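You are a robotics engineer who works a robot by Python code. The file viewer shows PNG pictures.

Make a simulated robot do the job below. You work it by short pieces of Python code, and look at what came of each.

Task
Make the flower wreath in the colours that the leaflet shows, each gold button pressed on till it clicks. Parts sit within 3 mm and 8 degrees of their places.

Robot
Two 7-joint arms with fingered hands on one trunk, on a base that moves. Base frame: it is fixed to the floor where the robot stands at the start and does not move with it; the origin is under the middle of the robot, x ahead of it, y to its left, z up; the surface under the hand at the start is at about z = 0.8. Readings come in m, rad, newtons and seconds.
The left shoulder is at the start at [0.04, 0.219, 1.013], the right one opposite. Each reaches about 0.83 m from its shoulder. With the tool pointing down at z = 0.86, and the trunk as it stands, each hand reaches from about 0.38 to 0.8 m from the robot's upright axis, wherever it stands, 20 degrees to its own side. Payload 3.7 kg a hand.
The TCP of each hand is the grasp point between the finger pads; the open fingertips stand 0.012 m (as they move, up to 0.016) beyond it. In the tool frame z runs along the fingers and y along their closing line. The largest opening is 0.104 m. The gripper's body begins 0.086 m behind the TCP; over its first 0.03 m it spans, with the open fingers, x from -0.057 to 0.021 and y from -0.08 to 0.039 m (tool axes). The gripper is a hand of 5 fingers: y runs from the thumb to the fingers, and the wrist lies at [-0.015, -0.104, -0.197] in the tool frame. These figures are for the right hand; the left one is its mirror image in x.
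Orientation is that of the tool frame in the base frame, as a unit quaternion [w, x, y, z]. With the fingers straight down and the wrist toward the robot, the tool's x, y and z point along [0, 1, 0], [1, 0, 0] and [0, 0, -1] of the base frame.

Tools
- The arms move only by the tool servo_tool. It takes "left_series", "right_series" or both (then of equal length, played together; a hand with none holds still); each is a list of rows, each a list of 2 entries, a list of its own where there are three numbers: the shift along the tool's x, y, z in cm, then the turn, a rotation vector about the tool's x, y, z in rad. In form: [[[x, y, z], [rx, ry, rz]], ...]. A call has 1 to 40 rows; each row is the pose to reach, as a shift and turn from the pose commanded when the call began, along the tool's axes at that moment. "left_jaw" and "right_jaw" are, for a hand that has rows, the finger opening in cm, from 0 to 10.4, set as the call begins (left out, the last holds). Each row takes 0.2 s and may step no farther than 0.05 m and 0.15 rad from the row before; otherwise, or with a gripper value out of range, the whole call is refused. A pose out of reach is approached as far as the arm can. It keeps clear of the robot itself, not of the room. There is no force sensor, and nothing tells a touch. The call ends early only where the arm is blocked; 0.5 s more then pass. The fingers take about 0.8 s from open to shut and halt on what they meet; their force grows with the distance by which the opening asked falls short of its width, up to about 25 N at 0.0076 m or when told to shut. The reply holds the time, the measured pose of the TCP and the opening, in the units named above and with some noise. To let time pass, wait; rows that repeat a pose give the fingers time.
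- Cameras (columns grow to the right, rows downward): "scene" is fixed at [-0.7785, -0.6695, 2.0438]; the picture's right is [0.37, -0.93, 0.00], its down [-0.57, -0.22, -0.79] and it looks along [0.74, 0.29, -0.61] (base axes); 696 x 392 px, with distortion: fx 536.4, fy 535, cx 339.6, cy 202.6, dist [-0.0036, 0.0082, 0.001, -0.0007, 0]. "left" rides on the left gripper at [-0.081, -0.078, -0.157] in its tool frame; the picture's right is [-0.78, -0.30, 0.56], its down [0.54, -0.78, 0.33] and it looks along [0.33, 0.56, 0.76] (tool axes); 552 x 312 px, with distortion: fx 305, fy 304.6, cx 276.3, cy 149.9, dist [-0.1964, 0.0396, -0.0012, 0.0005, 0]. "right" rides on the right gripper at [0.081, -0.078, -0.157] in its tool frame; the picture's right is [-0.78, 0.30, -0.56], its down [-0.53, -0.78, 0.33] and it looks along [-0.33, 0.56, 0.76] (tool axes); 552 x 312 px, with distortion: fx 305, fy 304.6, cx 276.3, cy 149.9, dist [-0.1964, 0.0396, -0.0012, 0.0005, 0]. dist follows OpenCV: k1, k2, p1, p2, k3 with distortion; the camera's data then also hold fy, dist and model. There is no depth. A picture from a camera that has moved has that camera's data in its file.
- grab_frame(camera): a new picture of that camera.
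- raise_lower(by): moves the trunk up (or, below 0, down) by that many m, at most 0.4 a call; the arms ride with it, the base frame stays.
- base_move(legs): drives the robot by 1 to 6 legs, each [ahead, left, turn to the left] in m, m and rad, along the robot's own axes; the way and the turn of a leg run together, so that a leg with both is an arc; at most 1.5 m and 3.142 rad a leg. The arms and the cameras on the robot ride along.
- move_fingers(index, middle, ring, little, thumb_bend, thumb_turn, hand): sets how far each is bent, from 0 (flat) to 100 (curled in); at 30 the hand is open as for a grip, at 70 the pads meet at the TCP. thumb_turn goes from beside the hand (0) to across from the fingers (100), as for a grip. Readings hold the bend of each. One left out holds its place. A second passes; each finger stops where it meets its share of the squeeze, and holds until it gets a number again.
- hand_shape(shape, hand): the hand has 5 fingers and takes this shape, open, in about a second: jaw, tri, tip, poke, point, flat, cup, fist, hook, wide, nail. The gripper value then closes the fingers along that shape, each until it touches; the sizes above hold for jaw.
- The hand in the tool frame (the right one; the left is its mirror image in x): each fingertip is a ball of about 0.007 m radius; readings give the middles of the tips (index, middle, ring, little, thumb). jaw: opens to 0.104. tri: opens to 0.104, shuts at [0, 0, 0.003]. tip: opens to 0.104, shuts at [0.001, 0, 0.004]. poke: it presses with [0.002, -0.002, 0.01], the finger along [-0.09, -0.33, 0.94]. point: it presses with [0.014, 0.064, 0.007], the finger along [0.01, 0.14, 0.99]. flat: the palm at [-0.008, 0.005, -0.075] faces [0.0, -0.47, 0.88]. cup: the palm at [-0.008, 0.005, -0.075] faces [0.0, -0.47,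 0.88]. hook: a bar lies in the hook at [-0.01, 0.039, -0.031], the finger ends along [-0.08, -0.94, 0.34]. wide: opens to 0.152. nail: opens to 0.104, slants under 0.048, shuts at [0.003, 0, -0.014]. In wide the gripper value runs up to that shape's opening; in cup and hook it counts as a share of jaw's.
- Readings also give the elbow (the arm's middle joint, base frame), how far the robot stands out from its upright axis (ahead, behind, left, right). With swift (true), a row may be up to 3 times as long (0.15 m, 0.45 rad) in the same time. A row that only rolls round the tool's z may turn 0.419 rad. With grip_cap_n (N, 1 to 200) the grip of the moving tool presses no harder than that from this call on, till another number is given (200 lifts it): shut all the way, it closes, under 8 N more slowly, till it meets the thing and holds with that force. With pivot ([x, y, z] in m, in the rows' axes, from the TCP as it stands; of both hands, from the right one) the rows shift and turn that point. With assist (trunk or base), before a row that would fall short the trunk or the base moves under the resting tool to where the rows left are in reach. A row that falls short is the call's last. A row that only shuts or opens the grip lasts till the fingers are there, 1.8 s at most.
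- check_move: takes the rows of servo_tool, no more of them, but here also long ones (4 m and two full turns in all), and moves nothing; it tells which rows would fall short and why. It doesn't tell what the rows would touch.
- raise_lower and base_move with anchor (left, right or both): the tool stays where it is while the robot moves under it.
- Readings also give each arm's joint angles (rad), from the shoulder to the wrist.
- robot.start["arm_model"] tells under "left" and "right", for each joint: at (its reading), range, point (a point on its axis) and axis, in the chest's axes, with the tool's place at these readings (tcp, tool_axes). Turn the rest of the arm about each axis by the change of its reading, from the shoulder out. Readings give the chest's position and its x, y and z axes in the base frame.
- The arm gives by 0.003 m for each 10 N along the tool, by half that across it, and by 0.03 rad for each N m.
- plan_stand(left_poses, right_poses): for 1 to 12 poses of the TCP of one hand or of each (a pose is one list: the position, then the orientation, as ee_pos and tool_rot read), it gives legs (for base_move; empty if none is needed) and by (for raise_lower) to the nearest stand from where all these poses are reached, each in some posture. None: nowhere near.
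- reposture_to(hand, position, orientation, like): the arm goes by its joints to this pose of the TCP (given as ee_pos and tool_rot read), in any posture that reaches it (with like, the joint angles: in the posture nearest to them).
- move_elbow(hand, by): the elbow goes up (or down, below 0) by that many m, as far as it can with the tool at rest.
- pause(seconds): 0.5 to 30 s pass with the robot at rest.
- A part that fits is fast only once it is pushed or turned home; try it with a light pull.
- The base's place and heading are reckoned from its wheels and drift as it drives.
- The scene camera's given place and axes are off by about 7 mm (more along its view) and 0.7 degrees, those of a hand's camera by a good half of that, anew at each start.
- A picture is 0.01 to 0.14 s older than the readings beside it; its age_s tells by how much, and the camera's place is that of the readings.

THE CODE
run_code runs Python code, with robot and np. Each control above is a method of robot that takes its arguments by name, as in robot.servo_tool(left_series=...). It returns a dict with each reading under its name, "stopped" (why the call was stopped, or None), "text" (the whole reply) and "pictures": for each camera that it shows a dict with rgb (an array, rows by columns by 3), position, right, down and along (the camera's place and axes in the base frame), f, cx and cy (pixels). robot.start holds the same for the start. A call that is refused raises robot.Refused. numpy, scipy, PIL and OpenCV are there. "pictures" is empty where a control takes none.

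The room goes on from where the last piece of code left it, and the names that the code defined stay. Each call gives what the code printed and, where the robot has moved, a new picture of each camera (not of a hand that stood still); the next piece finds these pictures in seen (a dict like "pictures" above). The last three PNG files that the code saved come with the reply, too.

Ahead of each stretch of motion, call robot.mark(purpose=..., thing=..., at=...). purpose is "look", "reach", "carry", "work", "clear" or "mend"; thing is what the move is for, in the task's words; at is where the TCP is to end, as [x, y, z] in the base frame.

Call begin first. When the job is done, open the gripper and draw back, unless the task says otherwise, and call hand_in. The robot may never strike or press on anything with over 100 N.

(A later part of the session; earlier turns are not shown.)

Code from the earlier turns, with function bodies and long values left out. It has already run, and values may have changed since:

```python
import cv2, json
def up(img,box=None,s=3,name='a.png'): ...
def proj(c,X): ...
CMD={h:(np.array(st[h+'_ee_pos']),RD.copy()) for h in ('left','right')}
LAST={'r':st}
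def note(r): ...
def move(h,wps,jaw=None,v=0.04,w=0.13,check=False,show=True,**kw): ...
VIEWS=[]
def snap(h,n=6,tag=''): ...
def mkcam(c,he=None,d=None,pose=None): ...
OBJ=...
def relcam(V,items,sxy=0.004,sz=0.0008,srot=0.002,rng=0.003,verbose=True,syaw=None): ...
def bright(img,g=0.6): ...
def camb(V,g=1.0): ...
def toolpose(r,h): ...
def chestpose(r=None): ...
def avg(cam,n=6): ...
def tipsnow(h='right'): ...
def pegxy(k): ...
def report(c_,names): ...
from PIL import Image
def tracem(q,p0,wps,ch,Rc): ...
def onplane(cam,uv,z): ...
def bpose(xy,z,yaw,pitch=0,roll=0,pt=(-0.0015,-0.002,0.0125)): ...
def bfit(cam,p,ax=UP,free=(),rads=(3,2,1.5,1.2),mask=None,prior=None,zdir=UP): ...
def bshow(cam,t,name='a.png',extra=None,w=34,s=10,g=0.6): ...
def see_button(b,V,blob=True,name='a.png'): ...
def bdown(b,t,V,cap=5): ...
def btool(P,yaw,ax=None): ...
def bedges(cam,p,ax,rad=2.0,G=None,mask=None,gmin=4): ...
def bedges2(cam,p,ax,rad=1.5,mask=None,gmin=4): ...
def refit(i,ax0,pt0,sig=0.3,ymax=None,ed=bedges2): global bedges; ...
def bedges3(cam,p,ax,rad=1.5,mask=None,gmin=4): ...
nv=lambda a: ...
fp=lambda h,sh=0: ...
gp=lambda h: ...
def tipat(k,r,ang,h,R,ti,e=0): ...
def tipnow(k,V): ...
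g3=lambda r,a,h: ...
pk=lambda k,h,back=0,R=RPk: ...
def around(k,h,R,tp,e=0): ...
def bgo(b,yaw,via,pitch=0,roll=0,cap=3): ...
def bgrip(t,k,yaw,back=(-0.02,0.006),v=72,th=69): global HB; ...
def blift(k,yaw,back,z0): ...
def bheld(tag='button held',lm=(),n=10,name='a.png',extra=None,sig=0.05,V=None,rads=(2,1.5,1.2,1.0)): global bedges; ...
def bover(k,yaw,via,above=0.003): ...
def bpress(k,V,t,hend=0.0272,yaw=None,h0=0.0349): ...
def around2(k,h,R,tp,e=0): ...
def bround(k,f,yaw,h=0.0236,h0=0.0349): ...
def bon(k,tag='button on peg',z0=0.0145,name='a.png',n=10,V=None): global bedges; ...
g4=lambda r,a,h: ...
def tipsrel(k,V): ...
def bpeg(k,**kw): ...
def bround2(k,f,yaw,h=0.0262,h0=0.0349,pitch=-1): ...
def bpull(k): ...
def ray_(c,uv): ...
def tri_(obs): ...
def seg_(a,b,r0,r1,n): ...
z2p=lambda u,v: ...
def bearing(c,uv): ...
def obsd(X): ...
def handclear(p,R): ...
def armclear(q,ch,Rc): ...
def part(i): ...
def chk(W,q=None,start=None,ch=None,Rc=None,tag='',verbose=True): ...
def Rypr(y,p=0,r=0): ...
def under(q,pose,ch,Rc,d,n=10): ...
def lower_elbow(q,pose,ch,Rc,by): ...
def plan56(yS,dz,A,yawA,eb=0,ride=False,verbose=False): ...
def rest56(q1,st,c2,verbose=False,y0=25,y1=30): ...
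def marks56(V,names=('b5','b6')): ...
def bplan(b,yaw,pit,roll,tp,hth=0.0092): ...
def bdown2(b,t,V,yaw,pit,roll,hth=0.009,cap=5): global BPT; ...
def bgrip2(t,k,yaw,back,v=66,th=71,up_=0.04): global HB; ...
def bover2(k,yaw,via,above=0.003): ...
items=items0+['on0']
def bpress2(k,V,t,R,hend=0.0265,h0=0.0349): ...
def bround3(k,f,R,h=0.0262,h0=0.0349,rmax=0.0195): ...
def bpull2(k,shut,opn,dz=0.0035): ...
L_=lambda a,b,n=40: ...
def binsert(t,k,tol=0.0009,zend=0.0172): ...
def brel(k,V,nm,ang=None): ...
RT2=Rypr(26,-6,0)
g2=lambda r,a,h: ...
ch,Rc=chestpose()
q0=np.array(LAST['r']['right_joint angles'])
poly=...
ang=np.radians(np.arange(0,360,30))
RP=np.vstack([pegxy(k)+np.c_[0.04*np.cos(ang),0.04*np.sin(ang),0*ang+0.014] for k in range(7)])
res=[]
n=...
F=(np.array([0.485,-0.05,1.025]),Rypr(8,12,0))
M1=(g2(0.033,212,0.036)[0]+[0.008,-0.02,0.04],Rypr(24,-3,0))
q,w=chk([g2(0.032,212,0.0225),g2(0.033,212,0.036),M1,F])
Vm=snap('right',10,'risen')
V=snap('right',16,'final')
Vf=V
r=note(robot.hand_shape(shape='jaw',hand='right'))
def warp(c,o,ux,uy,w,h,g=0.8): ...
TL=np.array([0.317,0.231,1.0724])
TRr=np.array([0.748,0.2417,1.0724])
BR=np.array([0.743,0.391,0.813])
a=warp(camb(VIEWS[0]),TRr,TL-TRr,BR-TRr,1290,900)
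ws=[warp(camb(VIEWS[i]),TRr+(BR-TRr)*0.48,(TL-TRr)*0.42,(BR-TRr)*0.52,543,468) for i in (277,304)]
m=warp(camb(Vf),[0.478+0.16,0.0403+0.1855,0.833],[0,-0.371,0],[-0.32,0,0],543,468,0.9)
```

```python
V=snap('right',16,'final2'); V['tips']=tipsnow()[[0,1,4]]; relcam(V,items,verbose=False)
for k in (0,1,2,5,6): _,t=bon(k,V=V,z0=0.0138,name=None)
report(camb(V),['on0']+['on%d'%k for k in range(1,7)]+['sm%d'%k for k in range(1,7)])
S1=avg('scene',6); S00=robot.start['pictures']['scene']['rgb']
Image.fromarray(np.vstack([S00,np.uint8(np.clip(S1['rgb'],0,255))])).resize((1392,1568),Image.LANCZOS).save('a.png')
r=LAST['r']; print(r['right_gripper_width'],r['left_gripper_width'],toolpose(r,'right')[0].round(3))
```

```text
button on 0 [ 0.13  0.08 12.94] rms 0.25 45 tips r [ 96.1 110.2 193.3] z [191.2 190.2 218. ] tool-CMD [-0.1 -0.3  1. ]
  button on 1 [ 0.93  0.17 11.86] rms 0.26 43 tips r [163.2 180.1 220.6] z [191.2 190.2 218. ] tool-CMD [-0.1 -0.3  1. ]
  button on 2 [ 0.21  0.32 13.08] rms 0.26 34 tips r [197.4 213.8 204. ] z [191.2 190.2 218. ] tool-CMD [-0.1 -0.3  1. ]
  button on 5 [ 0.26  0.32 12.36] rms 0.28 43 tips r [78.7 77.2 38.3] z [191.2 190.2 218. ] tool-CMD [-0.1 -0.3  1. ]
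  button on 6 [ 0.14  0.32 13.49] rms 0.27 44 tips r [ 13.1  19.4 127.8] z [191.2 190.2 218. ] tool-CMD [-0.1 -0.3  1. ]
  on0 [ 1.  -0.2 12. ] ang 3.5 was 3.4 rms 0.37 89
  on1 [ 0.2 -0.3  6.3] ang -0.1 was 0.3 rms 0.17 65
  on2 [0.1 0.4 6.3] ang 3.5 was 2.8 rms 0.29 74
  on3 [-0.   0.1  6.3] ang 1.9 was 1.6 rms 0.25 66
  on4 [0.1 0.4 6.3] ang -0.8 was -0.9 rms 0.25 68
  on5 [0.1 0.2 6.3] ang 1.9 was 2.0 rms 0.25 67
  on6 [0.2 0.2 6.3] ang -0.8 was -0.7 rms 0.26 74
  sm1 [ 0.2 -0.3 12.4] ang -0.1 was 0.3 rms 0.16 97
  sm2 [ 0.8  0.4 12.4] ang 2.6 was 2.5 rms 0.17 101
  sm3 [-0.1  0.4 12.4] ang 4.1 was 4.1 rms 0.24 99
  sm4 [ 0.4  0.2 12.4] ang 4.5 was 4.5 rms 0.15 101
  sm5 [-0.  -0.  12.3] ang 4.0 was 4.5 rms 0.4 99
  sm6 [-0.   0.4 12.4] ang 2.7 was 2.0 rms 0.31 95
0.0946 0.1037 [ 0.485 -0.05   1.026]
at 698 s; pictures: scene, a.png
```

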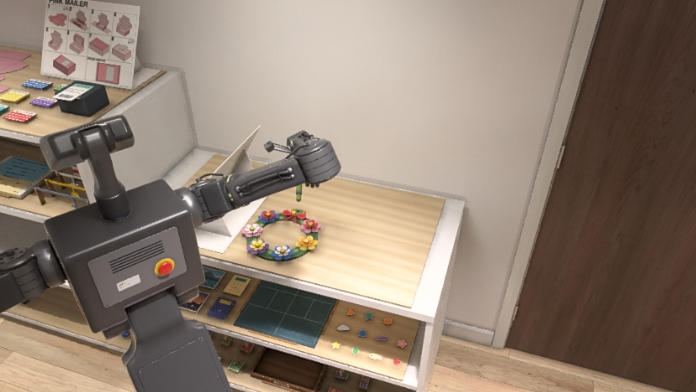

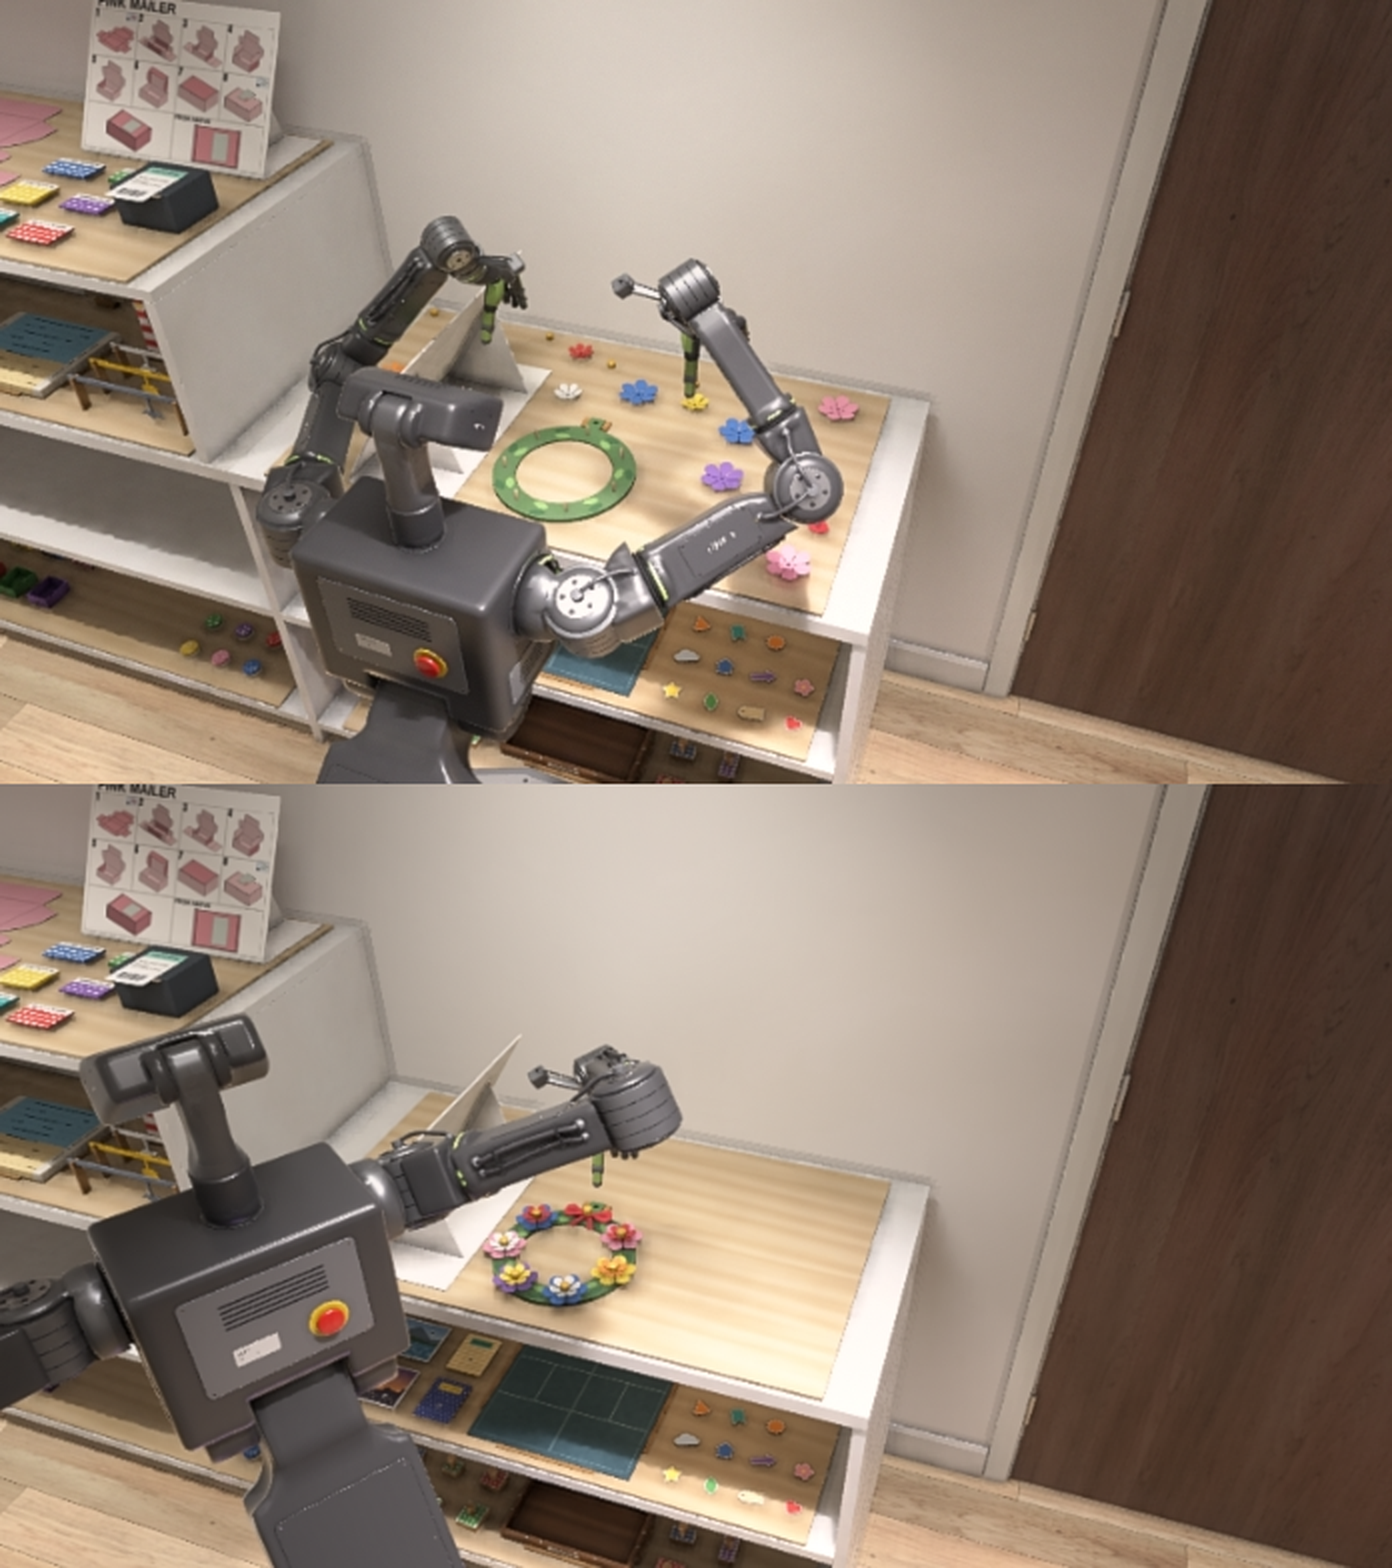

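Request:
hand_in()

```text
Handed in.
```

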